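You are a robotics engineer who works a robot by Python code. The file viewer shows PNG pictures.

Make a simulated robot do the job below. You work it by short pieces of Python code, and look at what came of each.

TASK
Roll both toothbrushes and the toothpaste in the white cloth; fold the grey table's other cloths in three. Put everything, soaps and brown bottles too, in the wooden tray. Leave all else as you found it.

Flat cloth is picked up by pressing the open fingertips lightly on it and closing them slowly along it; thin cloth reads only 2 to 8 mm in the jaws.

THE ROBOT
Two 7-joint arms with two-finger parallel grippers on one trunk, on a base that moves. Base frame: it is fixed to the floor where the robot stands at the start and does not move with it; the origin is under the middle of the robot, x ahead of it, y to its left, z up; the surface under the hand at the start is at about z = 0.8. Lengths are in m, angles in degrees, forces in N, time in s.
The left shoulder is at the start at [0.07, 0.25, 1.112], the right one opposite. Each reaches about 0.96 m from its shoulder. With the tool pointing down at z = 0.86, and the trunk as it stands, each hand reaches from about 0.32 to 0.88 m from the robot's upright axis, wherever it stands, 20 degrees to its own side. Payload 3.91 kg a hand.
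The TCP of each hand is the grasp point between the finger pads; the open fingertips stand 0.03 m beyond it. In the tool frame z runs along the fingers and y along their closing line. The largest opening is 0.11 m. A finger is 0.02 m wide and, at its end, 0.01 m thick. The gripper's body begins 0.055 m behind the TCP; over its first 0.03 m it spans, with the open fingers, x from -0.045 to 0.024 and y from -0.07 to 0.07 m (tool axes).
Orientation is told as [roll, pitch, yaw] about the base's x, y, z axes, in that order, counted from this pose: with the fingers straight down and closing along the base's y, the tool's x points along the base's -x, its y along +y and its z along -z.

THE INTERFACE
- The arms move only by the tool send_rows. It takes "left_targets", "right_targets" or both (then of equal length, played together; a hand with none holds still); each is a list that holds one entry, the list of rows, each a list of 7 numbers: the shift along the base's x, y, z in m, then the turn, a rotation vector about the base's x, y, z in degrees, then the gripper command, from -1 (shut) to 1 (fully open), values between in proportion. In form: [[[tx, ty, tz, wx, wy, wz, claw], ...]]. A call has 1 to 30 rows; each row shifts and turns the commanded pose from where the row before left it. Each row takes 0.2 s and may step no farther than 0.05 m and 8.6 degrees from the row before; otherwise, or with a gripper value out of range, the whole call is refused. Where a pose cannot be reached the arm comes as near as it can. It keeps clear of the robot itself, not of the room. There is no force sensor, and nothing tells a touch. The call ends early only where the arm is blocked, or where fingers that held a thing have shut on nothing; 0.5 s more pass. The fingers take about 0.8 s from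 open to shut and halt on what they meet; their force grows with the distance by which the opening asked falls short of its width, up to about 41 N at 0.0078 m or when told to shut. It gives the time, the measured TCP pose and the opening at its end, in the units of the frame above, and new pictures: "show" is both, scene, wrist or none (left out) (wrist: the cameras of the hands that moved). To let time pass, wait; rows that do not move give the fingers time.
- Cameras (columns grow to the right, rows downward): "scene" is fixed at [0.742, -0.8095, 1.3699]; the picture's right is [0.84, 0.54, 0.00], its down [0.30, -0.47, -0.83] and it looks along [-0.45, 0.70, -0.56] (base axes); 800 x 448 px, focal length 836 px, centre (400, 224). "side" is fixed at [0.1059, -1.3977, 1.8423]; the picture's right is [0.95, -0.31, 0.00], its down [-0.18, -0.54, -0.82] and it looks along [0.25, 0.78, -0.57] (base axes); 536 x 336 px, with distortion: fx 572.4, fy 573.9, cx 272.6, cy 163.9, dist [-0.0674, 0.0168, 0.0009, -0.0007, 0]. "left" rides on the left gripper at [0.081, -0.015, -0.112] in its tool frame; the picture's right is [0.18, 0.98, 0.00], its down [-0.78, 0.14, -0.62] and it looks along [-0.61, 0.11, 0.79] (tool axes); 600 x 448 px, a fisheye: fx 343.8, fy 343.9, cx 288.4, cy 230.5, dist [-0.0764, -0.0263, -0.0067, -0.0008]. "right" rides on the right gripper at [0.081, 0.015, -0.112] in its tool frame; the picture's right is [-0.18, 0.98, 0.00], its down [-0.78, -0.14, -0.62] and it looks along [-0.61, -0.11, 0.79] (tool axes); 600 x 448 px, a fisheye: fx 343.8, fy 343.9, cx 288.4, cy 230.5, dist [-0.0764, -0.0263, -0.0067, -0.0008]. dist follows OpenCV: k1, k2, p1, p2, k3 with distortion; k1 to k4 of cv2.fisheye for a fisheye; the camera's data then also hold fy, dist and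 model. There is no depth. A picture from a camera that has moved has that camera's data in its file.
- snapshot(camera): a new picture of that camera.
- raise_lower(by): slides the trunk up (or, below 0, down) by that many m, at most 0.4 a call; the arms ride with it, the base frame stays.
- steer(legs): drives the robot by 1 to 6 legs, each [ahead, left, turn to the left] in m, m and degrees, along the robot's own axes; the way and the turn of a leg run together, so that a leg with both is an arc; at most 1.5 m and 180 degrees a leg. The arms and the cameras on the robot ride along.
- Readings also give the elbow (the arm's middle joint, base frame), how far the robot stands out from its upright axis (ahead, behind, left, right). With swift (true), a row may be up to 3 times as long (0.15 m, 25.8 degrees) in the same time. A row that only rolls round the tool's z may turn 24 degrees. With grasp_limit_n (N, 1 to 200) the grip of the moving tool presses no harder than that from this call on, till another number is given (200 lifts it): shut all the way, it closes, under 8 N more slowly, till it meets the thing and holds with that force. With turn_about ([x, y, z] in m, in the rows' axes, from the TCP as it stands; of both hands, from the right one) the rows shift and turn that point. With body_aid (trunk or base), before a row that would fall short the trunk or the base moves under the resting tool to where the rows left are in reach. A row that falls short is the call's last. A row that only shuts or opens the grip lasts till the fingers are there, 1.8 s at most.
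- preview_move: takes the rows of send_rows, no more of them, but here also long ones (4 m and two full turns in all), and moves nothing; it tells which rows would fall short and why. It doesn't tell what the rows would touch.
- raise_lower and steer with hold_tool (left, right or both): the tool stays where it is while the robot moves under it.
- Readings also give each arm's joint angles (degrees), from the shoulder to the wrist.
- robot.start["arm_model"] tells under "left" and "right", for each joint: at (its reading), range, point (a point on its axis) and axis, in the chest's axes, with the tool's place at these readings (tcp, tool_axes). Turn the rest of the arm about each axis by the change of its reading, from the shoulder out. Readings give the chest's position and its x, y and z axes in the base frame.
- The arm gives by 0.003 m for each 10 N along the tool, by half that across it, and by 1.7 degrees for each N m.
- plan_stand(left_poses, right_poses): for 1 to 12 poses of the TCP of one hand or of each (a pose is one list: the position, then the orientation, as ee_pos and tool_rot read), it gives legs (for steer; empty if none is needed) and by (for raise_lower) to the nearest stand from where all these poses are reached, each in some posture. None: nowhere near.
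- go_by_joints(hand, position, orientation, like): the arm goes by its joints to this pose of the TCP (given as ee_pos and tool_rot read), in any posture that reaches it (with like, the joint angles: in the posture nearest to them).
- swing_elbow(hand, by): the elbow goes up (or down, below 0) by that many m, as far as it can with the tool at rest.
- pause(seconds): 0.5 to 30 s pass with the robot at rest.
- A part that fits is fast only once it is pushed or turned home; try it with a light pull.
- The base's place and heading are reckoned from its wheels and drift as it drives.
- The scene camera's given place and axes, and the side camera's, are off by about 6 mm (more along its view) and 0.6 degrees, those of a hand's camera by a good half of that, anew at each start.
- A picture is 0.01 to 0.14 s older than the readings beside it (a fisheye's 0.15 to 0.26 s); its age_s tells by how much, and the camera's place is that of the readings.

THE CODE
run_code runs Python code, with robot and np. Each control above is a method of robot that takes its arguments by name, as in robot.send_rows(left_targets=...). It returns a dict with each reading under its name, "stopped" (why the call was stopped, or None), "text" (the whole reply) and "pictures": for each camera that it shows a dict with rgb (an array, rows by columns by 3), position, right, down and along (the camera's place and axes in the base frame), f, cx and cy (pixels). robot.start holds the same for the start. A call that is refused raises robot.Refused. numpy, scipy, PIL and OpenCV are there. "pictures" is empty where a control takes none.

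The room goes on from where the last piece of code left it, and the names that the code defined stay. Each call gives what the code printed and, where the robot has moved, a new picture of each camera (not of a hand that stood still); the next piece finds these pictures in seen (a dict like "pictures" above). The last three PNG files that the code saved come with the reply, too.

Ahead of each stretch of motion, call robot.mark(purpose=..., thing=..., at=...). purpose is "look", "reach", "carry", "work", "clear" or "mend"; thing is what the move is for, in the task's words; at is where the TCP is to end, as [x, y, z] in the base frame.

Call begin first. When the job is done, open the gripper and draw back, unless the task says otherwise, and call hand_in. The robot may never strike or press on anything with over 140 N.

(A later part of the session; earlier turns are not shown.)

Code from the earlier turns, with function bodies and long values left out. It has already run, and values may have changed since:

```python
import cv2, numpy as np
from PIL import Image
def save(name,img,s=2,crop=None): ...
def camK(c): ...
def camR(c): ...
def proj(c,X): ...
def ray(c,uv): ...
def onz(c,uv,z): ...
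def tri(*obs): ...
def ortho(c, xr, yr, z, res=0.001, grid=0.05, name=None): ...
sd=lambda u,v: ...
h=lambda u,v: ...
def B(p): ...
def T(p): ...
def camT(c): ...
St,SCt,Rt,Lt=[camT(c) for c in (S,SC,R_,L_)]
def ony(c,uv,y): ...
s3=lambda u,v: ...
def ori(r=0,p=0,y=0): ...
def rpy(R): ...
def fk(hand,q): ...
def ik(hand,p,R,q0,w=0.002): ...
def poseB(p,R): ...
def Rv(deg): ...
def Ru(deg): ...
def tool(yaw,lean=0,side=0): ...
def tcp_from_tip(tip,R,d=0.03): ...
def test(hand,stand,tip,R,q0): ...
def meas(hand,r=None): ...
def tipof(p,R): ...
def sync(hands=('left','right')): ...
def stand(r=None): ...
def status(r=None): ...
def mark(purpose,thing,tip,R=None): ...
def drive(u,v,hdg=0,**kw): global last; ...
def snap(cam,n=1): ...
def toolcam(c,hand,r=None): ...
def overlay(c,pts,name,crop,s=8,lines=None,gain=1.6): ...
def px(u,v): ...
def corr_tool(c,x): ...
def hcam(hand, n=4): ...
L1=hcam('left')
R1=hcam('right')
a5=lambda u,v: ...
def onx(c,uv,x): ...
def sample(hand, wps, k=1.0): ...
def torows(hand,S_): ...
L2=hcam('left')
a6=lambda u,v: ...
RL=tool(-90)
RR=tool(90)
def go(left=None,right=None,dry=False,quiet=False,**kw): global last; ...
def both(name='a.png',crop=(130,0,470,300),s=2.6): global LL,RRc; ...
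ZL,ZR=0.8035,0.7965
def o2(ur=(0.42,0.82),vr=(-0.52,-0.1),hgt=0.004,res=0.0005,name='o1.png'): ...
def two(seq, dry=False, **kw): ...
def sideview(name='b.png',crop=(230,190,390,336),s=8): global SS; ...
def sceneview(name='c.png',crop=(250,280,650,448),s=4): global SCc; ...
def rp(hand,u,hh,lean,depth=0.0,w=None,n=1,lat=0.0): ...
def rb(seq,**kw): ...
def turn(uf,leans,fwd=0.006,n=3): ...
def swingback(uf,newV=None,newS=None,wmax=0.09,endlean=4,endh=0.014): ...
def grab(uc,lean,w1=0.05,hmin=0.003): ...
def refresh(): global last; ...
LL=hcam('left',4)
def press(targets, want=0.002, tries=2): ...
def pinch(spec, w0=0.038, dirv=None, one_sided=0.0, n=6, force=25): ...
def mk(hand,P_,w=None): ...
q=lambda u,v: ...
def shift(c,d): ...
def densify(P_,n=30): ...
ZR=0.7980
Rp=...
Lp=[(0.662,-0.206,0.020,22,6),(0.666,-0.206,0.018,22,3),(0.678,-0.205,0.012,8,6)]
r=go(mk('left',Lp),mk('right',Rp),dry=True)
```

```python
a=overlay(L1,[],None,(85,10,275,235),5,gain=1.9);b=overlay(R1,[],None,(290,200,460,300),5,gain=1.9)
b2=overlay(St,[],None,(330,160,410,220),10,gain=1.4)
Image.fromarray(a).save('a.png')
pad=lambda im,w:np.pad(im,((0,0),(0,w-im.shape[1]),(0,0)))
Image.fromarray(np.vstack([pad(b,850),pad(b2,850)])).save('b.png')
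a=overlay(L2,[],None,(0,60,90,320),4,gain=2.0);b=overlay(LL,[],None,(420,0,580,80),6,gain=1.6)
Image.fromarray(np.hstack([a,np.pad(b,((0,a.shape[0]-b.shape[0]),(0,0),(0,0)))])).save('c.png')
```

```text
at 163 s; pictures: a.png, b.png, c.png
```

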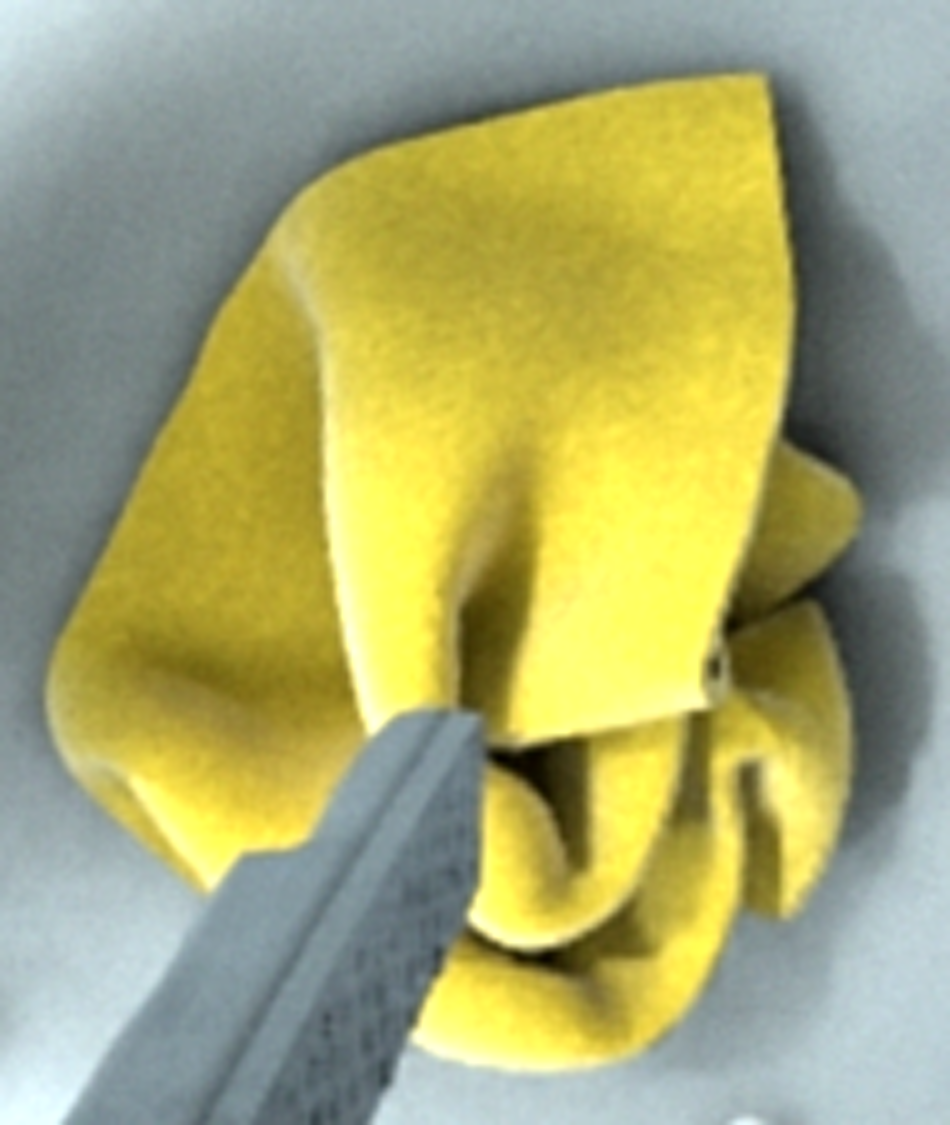

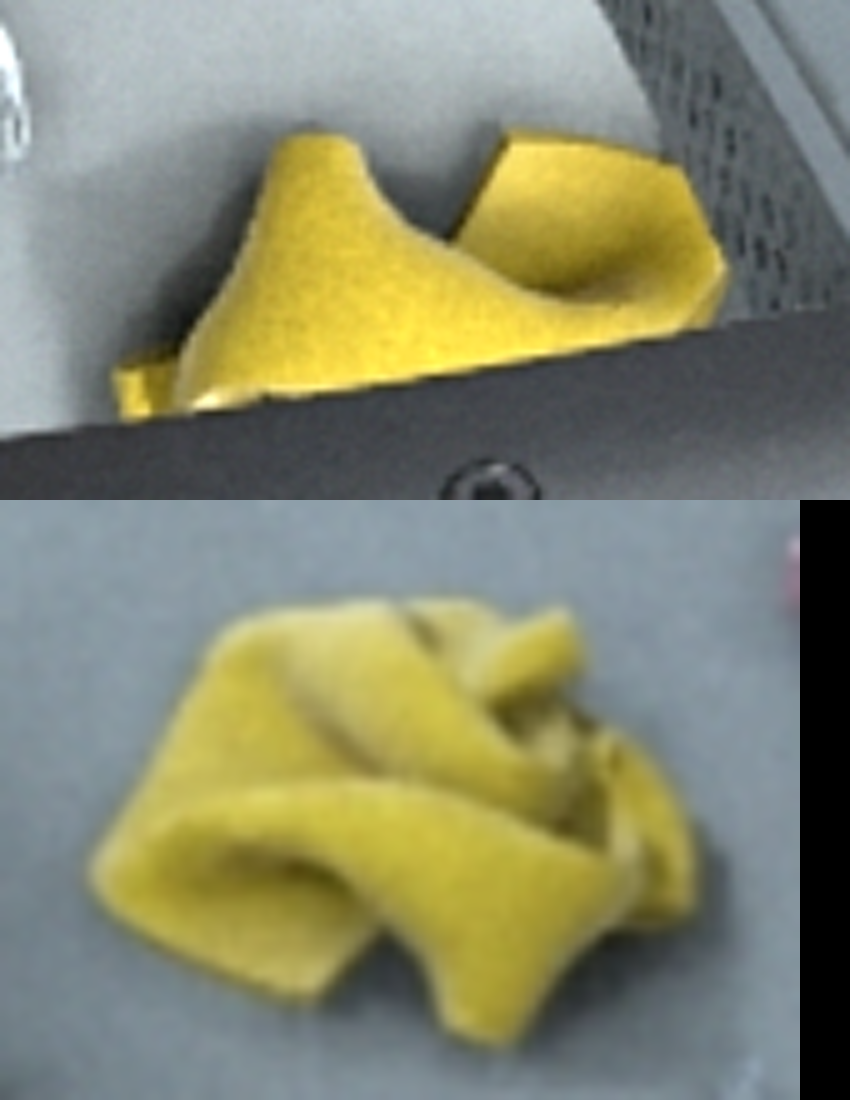

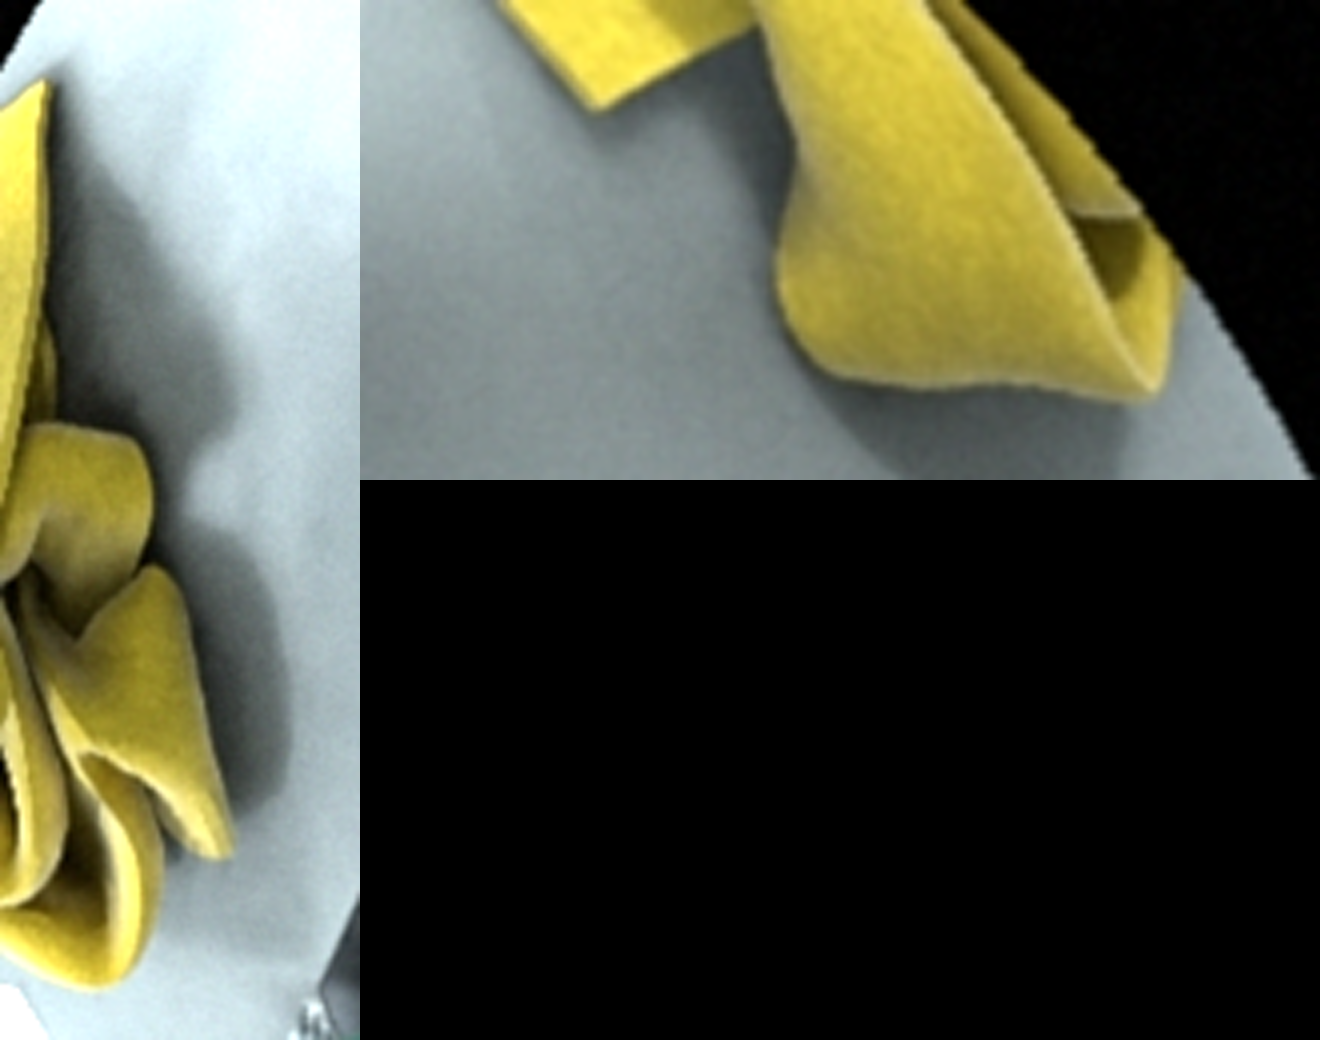

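```python
d=np.array([0.09-stand()[0],0.035-stand()[1],0])
aL=np.array([0.835,0.095,0.925]);aR=np.array([0.765,-0.085,0.925])
lw=[(aL-d,tool(-175),0.045,11)];rw=[(aR-d,tool(125),0.04,11)]
r=go(lw,rw,dry=True)
if 'every row' in r['text']:
    mark('reach','yellow cloth',aL)
    go(lw,rw,quiet=True);drive(0.09,0.035)
    both(crop=(100,0,500,300),s=2.2);o2((0.68,0.96),(-0.17,0.19),hgt=0.004,res=0.0004)
```

```text
13 rows: every row is in reach
t 168.6 stopped None stand [ 0.09   0.035 -0.172] chest z 1.1112
 left tip [0.8362 0.0983 0.9246] rpy [ 2.00e-01  1.00e-01 -1.75e+02] w 0.0442 q [  92   12  -87   57   90  -93 -130] elb [0.56 0.35 1.13] meas-cmd [0. 0. 0.] 0.0
 right tip [ 0.7668 -0.0821  0.9235] rpy [-1.00e-01 -2.00e-01  1.25e+02] w 0.0413 q [ 99  25 -99  80  99 -86 -72] elb [ 0.52 -0.37  1.17] meas-cmd [0. 0. 0.] 0.0
at 169 s; pictures: scene, right, left, side, a.png, o1.png
```

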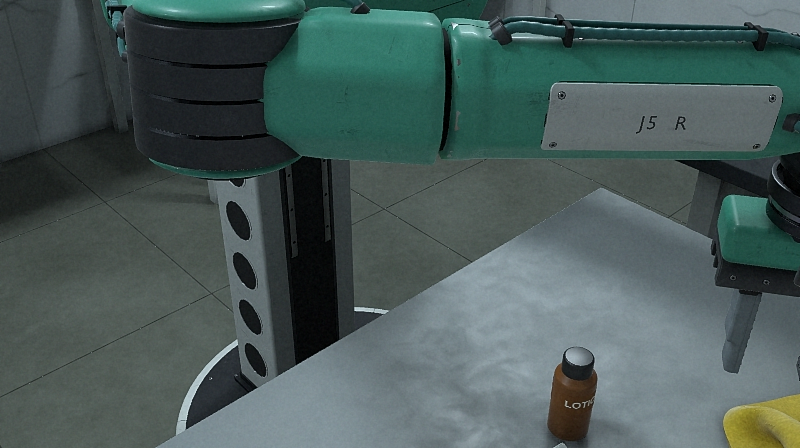

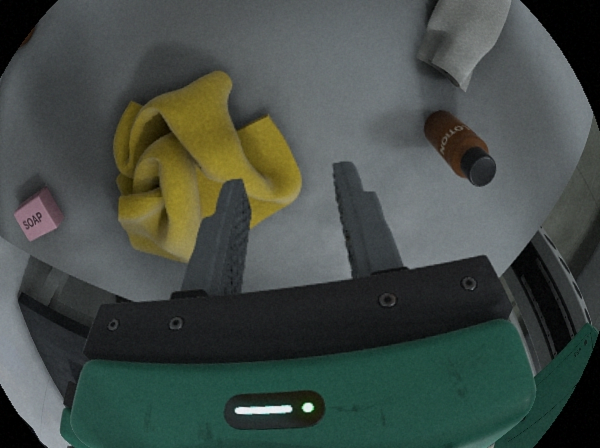

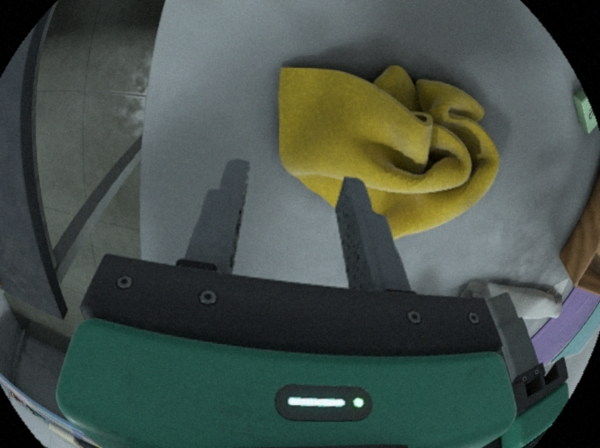

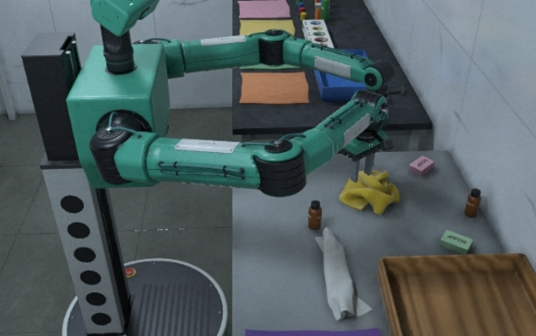

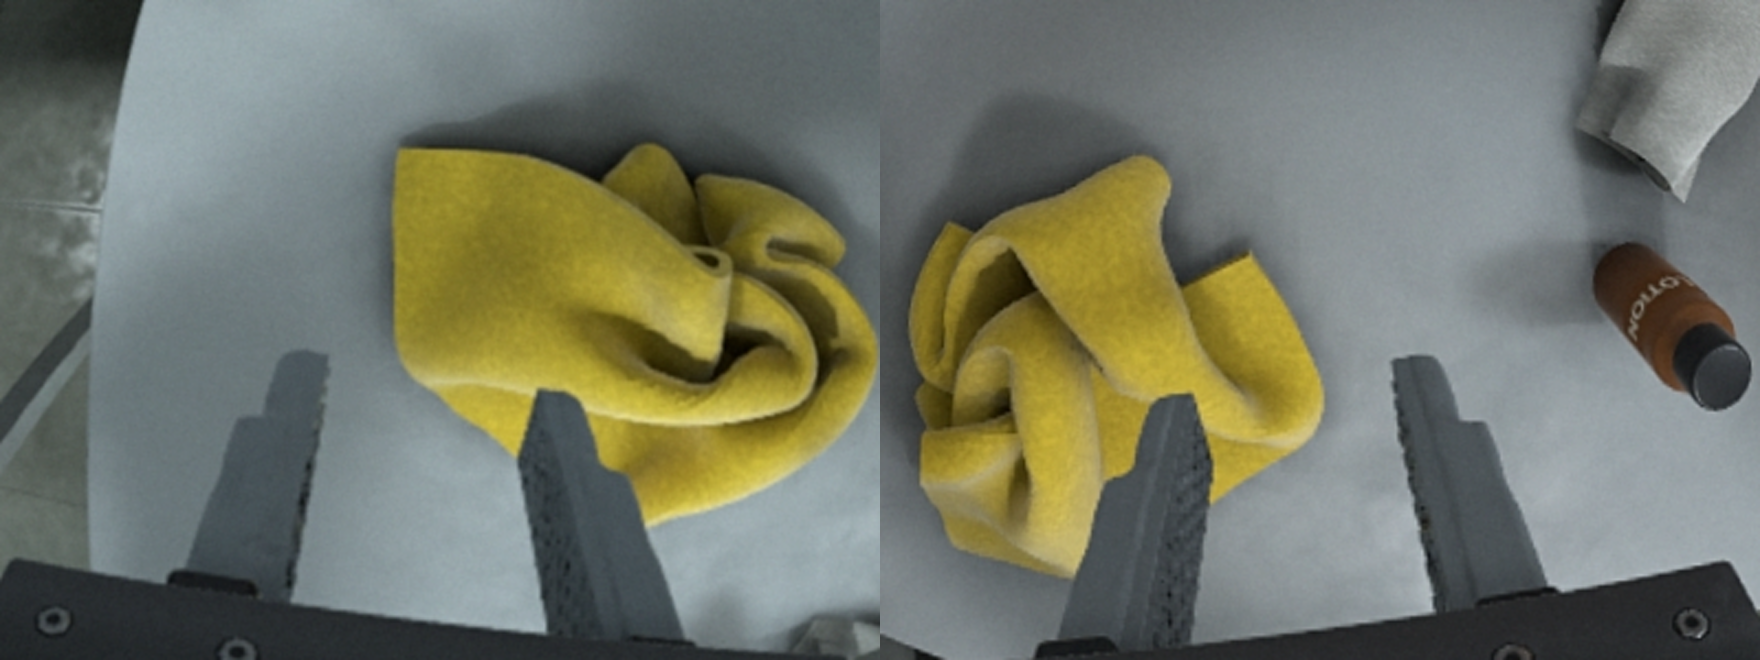

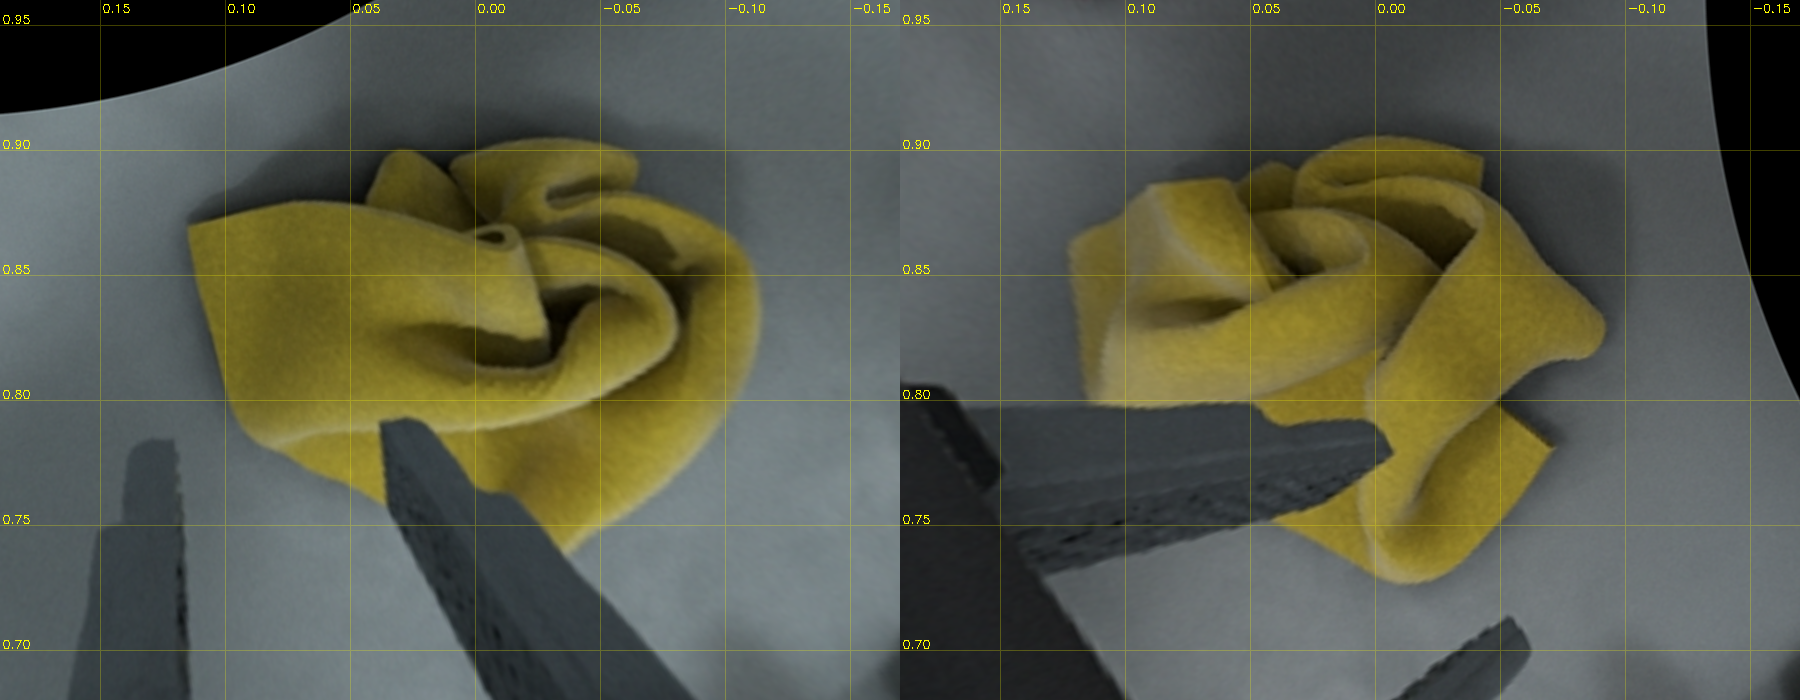

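```python
status()
```

```text
t 168.6 stopped None stand [ 0.09   0.035 -0.172] chest z 1.1112
 left tip [0.8362 0.0983 0.9246] rpy [ 2.00e-01  1.00e-01 -1.75e+02] w 0.0442 q [  92   12  -87   57   90  -93 -130] elb [0.56 0.35 1.13] meas-cmd [0. 0. 0.] 0.0
 right tip [ 0.7668 -0.0821  0.9235] rpy [-1.00e-01 -2.00e-01  1.25e+02] w 0.0413 q [ 99  25 -99  80  99 -86 -72] elb [ 0.52 -0.37  1.17] meas-cmd [0. 0. 0.] 0.0
at 169 s; pictures: none, as the robot has not moved
```

```python
both('a.png',crop=(60,0,540,400),s=2)
o2((0.68,0.96),(-0.14,0.16),hgt=0.004,res=0.0004,name='o1.png')
SCc=snap('scene',4);SS=snap('side',8)
Image.fromarray(np.vstack([cv2.resize(SCc['rgb'],None,fx=1.6,fy=1.6,interpolation=cv2.INTER_CUBIC),cv2.resize(SS['rgb'],(1280,802),interpolation=cv2.INTER_CUBIC)])).save('c.png')
```

```text
at 169 s; pictures: a.png, o1.png, c.png
```

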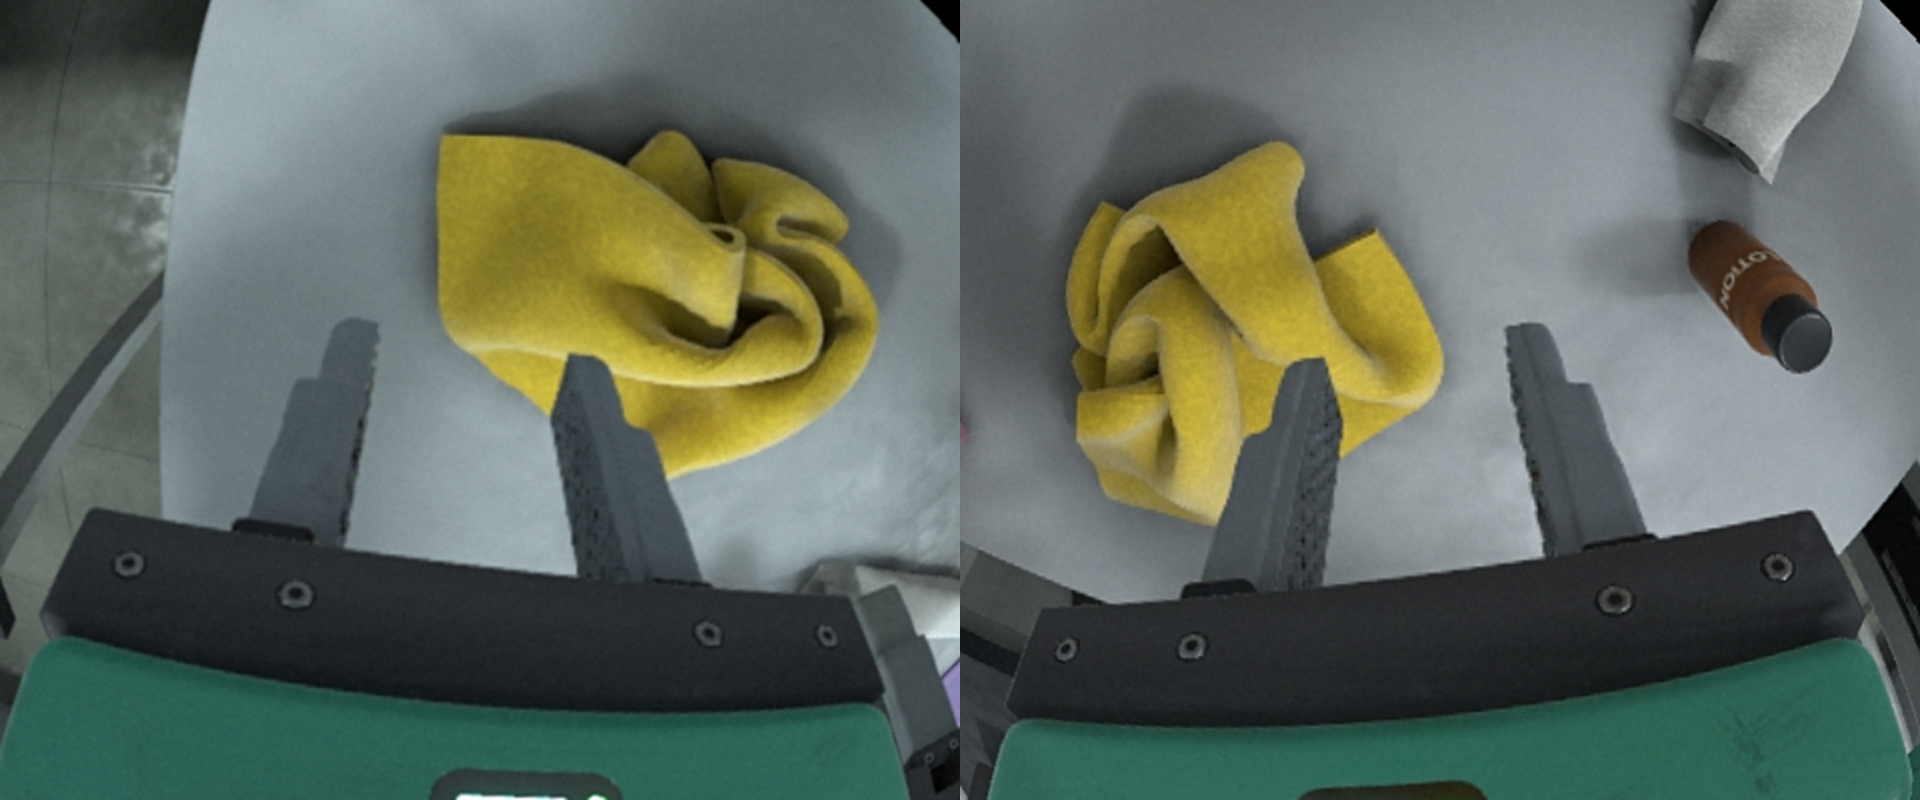

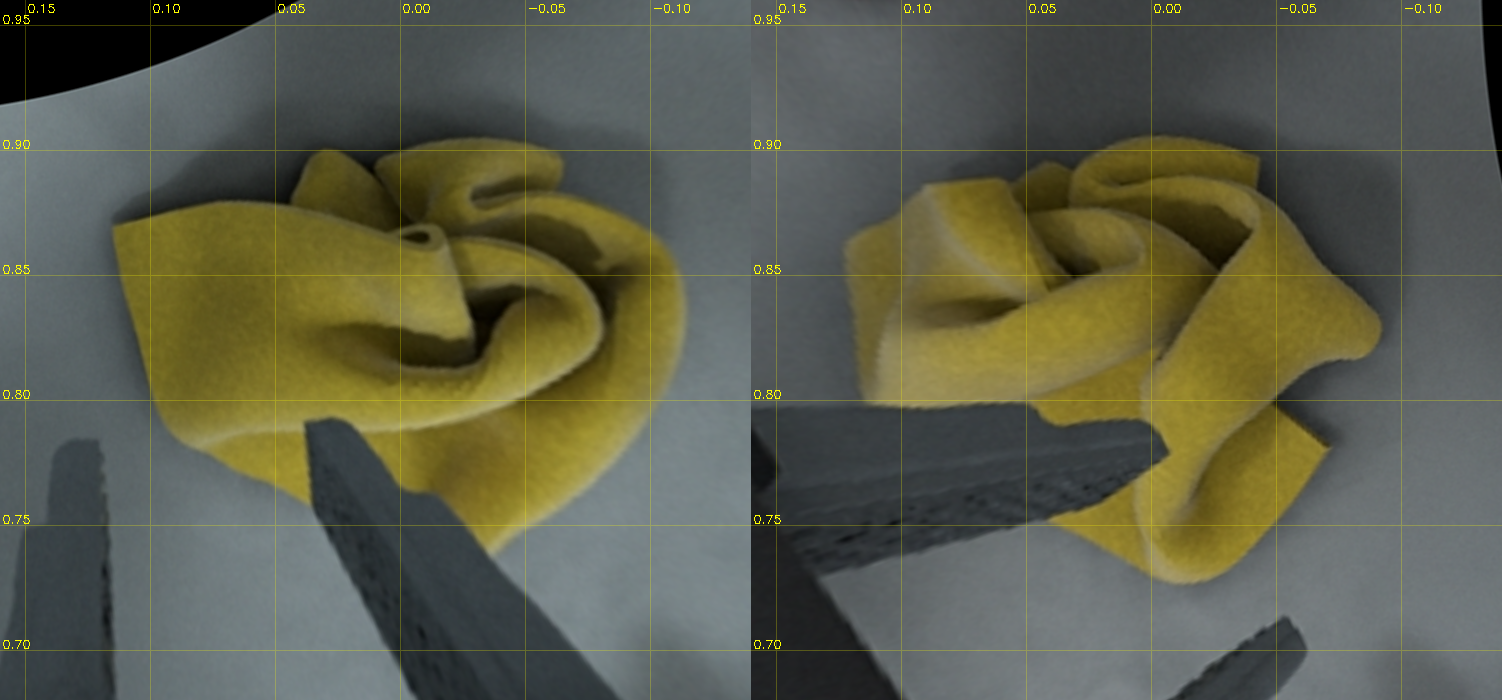

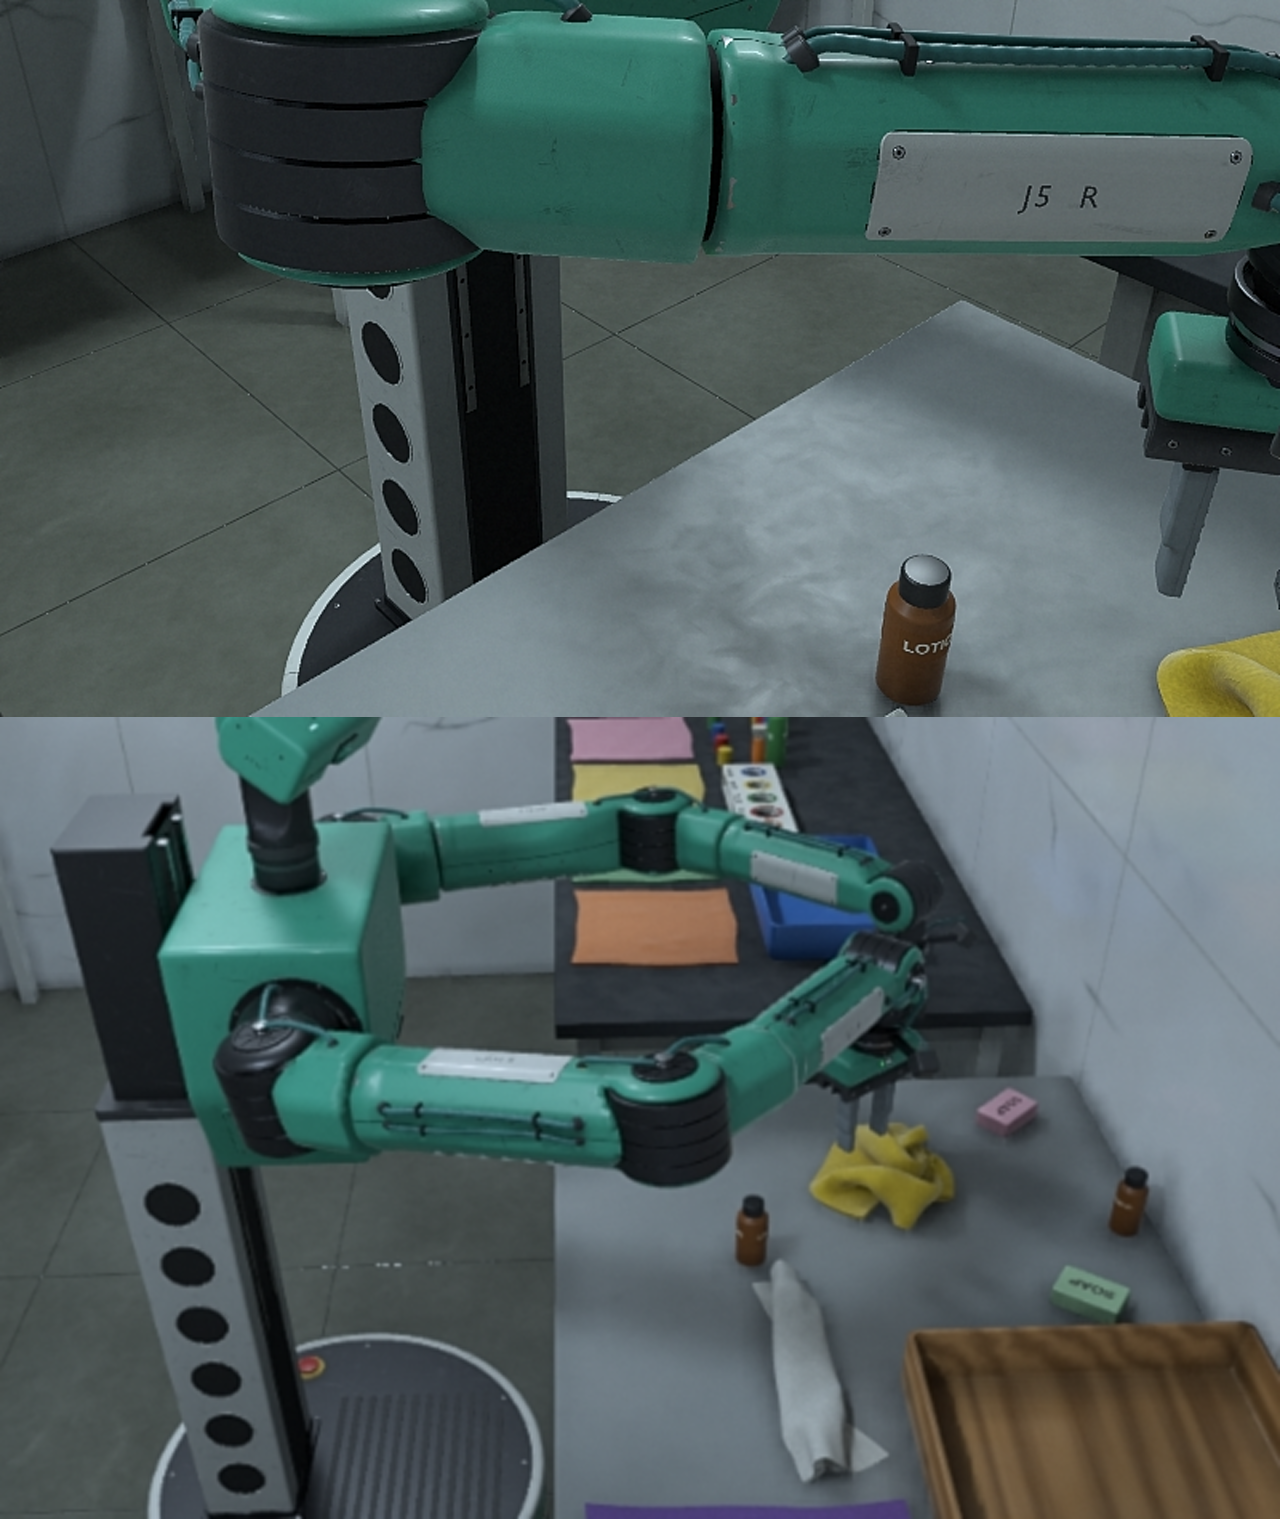

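```python
RA=tool(-168)
mark('reach','yellow cloth',(0.854,0.084,0.8035),RA)
go(left=[((0.854,0.084,0.835),RA,0.038,4),((0.854,0.084,0.810),None,None,3),((0.854,0.084,0.8035),None,None,2)])
both('a.png',crop=(130,60,470,330),s=2.8)
```

```text
t 170.5 stopped None stand [ 0.09   0.035 -0.172] chest z 1.111
 left tip [0.8537 0.083  0.8093] rpy [   0.5    0.2 -168.1] w 0.0380 q [  84    6  -90   47   86  -84 -127] elb [0.56 0.31 1.07] meas-cmd [-0.0004 -0.0008  0.0058] 0.5
 right tip [ 0.7659 -0.0827  0.9241] rpy [-1.000e-01 -2.000e-01  1.249e+02] w 0.0413 q [ 99  25 -99  80  99 -86 -72] elb [ 0.52 -0.37  1.17] meas-cmd [-0.0009 -0.0006  0.0006] 0.1
at 171 s; pictures: scene, left, side, a.png
```

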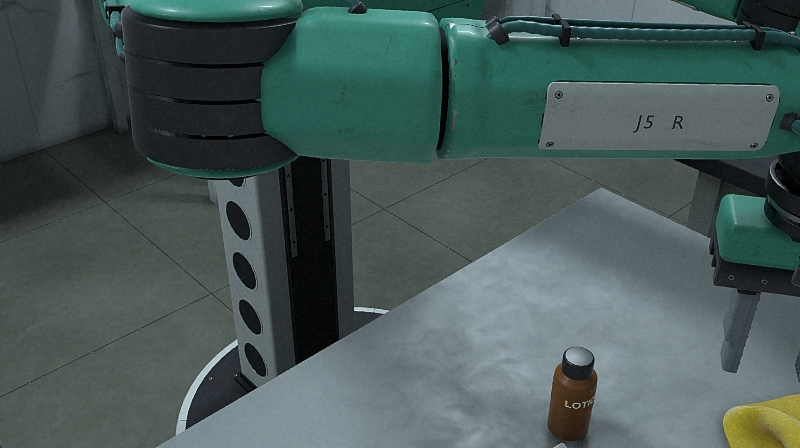

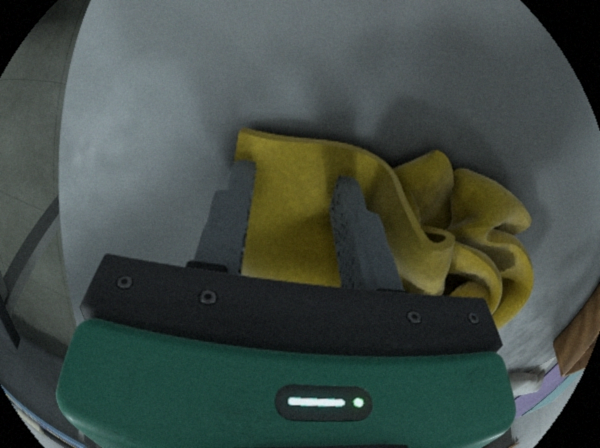

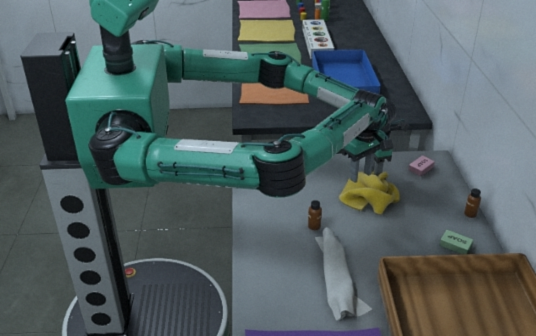

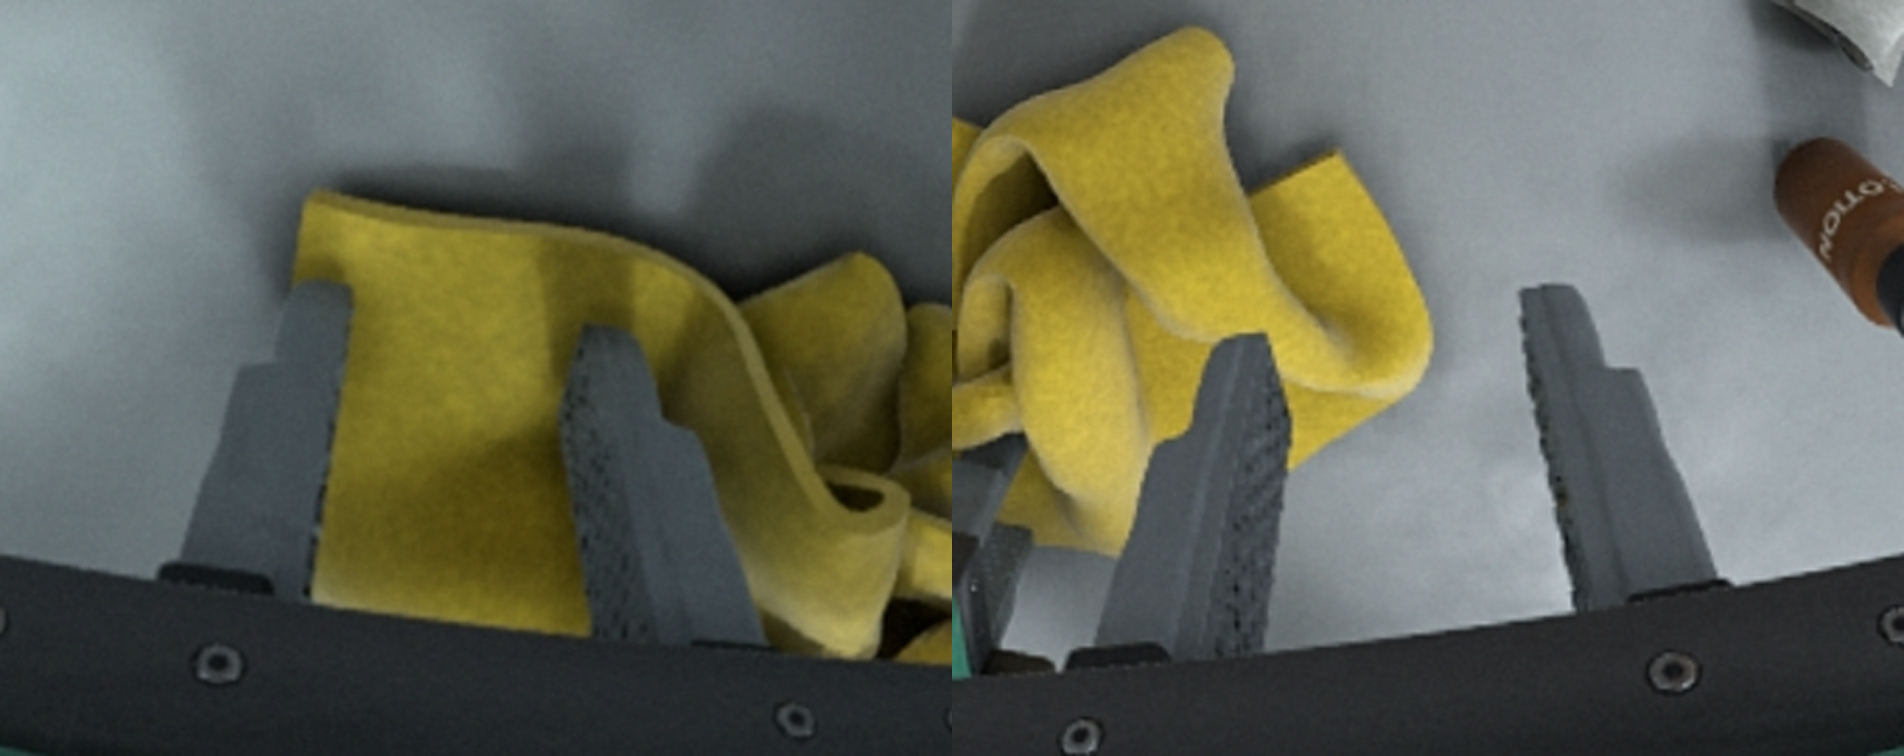

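```python
mark('reach','yellow cloth',(0.854,0.084,0.806),RA)
go(left=[((0.854,0.084,0.8058),None,0.034,1),((0.854,0.084,0.8058),None,0.013,5),(None,None,0.0,2),(None,None,0.0,1)],grasp_limit_n=25)
both('a.png',crop=(130,60,470,330),s=2.8)
```

```text
t 173.0 stopped None stand [ 0.09   0.035 -0.172] chest z 1.1108
 left tip [0.8539 0.0817 0.8097] rpy [ 1.000e-01 -1.000e-01 -1.681e+02] w 0.0099 q [  84    6  -90   46   86  -85 -128] elb [0.56 0.31 1.07] meas-cmd [-0.0001 -0.0022  0.0039] 0.2
 right tip [ 0.7663 -0.0829  0.9239] rpy [-1.000e-01 -2.000e-01  1.249e+02] w 0.0413 q [ 99  25 -99  80  99 -86 -72] elb [ 0.52 -0.37  1.17] meas-cmd [-0.0005 -0.0009  0.0004] 0.1
at 173 s; pictures: scene, left, side, a.png
```

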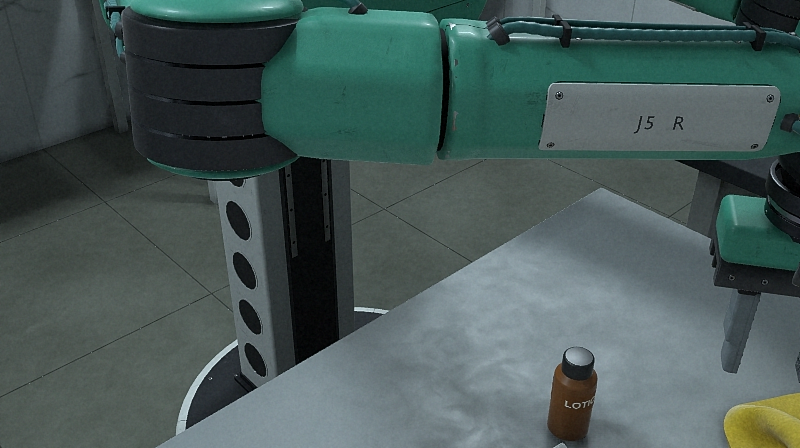

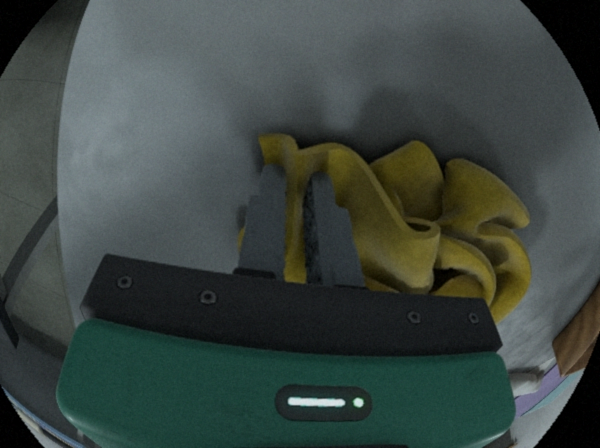

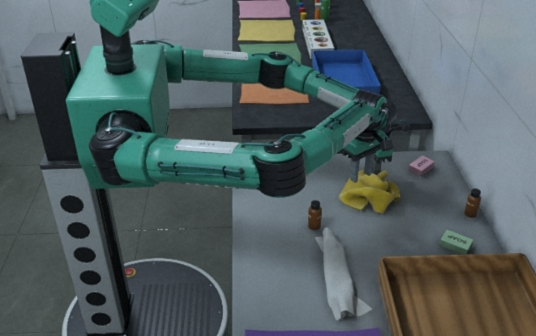

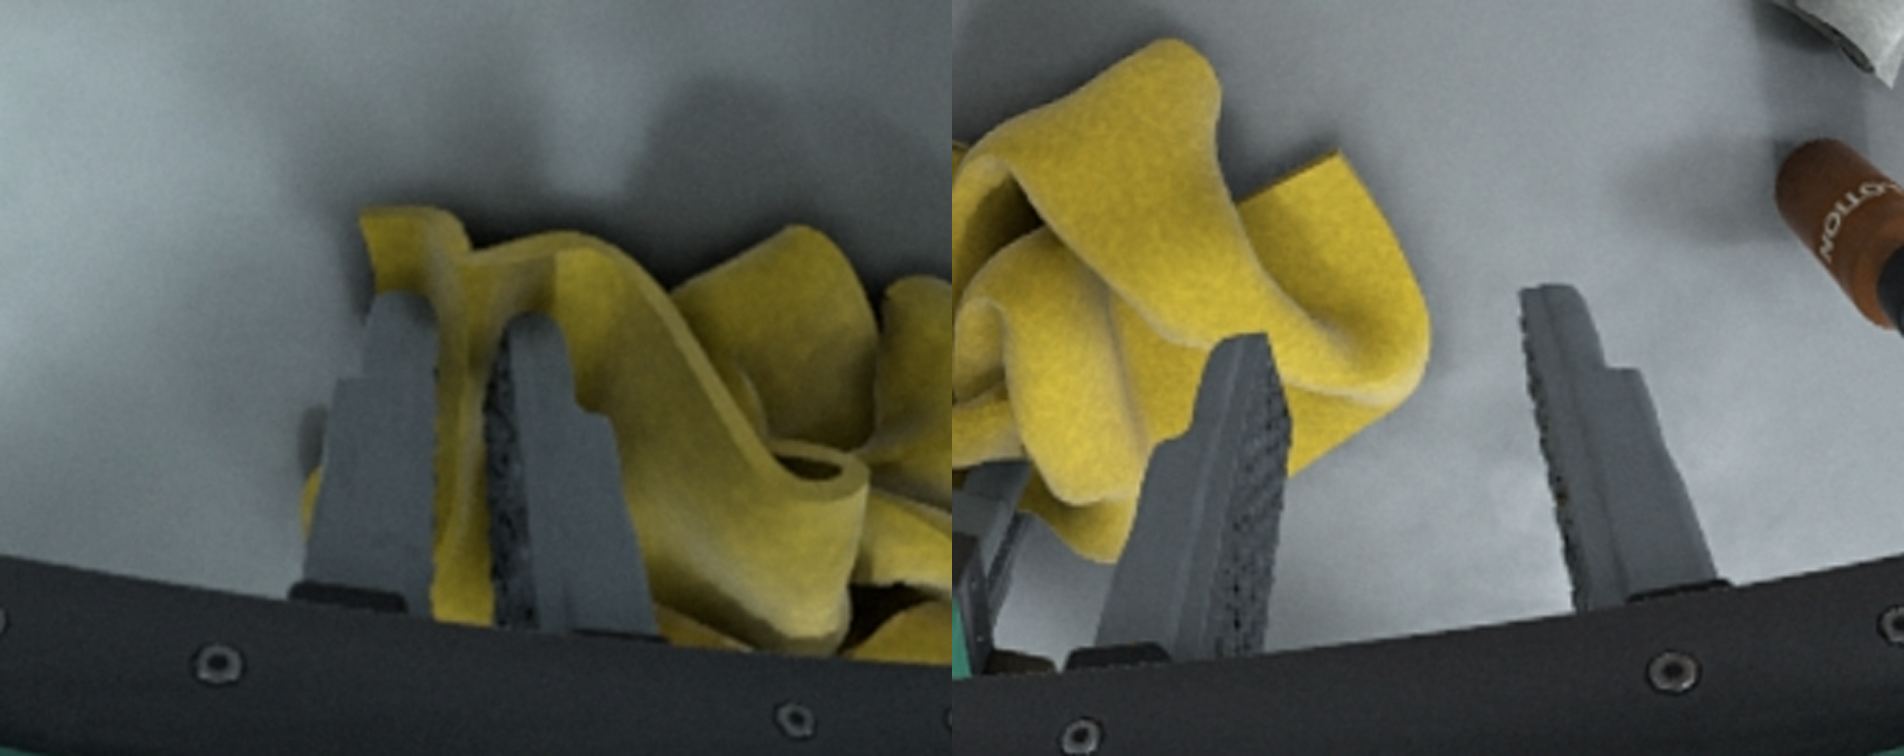

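```python
mark('work','yellow cloth',(0.79,0.155,0.93),tool(-105))
go(left=[((0.852,0.09,0.84),tool(-163),None,3),((0.825,0.125,0.895),tool(-135),None,4),((0.79,0.155,0.93),tool(-105),None,4)])
both('a.png',crop=(60,0,540,400),s=2)
sideview('b.png',crop=(300,130,460,250),s=7)
```

```text
t 176.1 stopped None stand [ 0.09   0.035 -0.172] chest z 1.1138
 left tip [0.7894 0.1546 0.9301] rpy [ 1.00e-01 -1.00e-01 -1.05e+02] w 0.0086 q [ 91  24 -86  74  89 -95 -54] elb [0.53 0.43 1.12] meas-cmd [-0.0006 -0.0003  0.0001] 0.1
 right tip [ 0.7666 -0.0823  0.9236] rpy [-1.000e-01 -2.000e-01  1.249e+02] w 0.0413 q [ 99  25 -99  80  99 -86 -72] elb [ 0.52 -0.37  1.17] meas-cmd [-0.0001 -0.0002  0.0001] 0.1
at 179 s; pictures: scene, left, side, a.png, b.png
```

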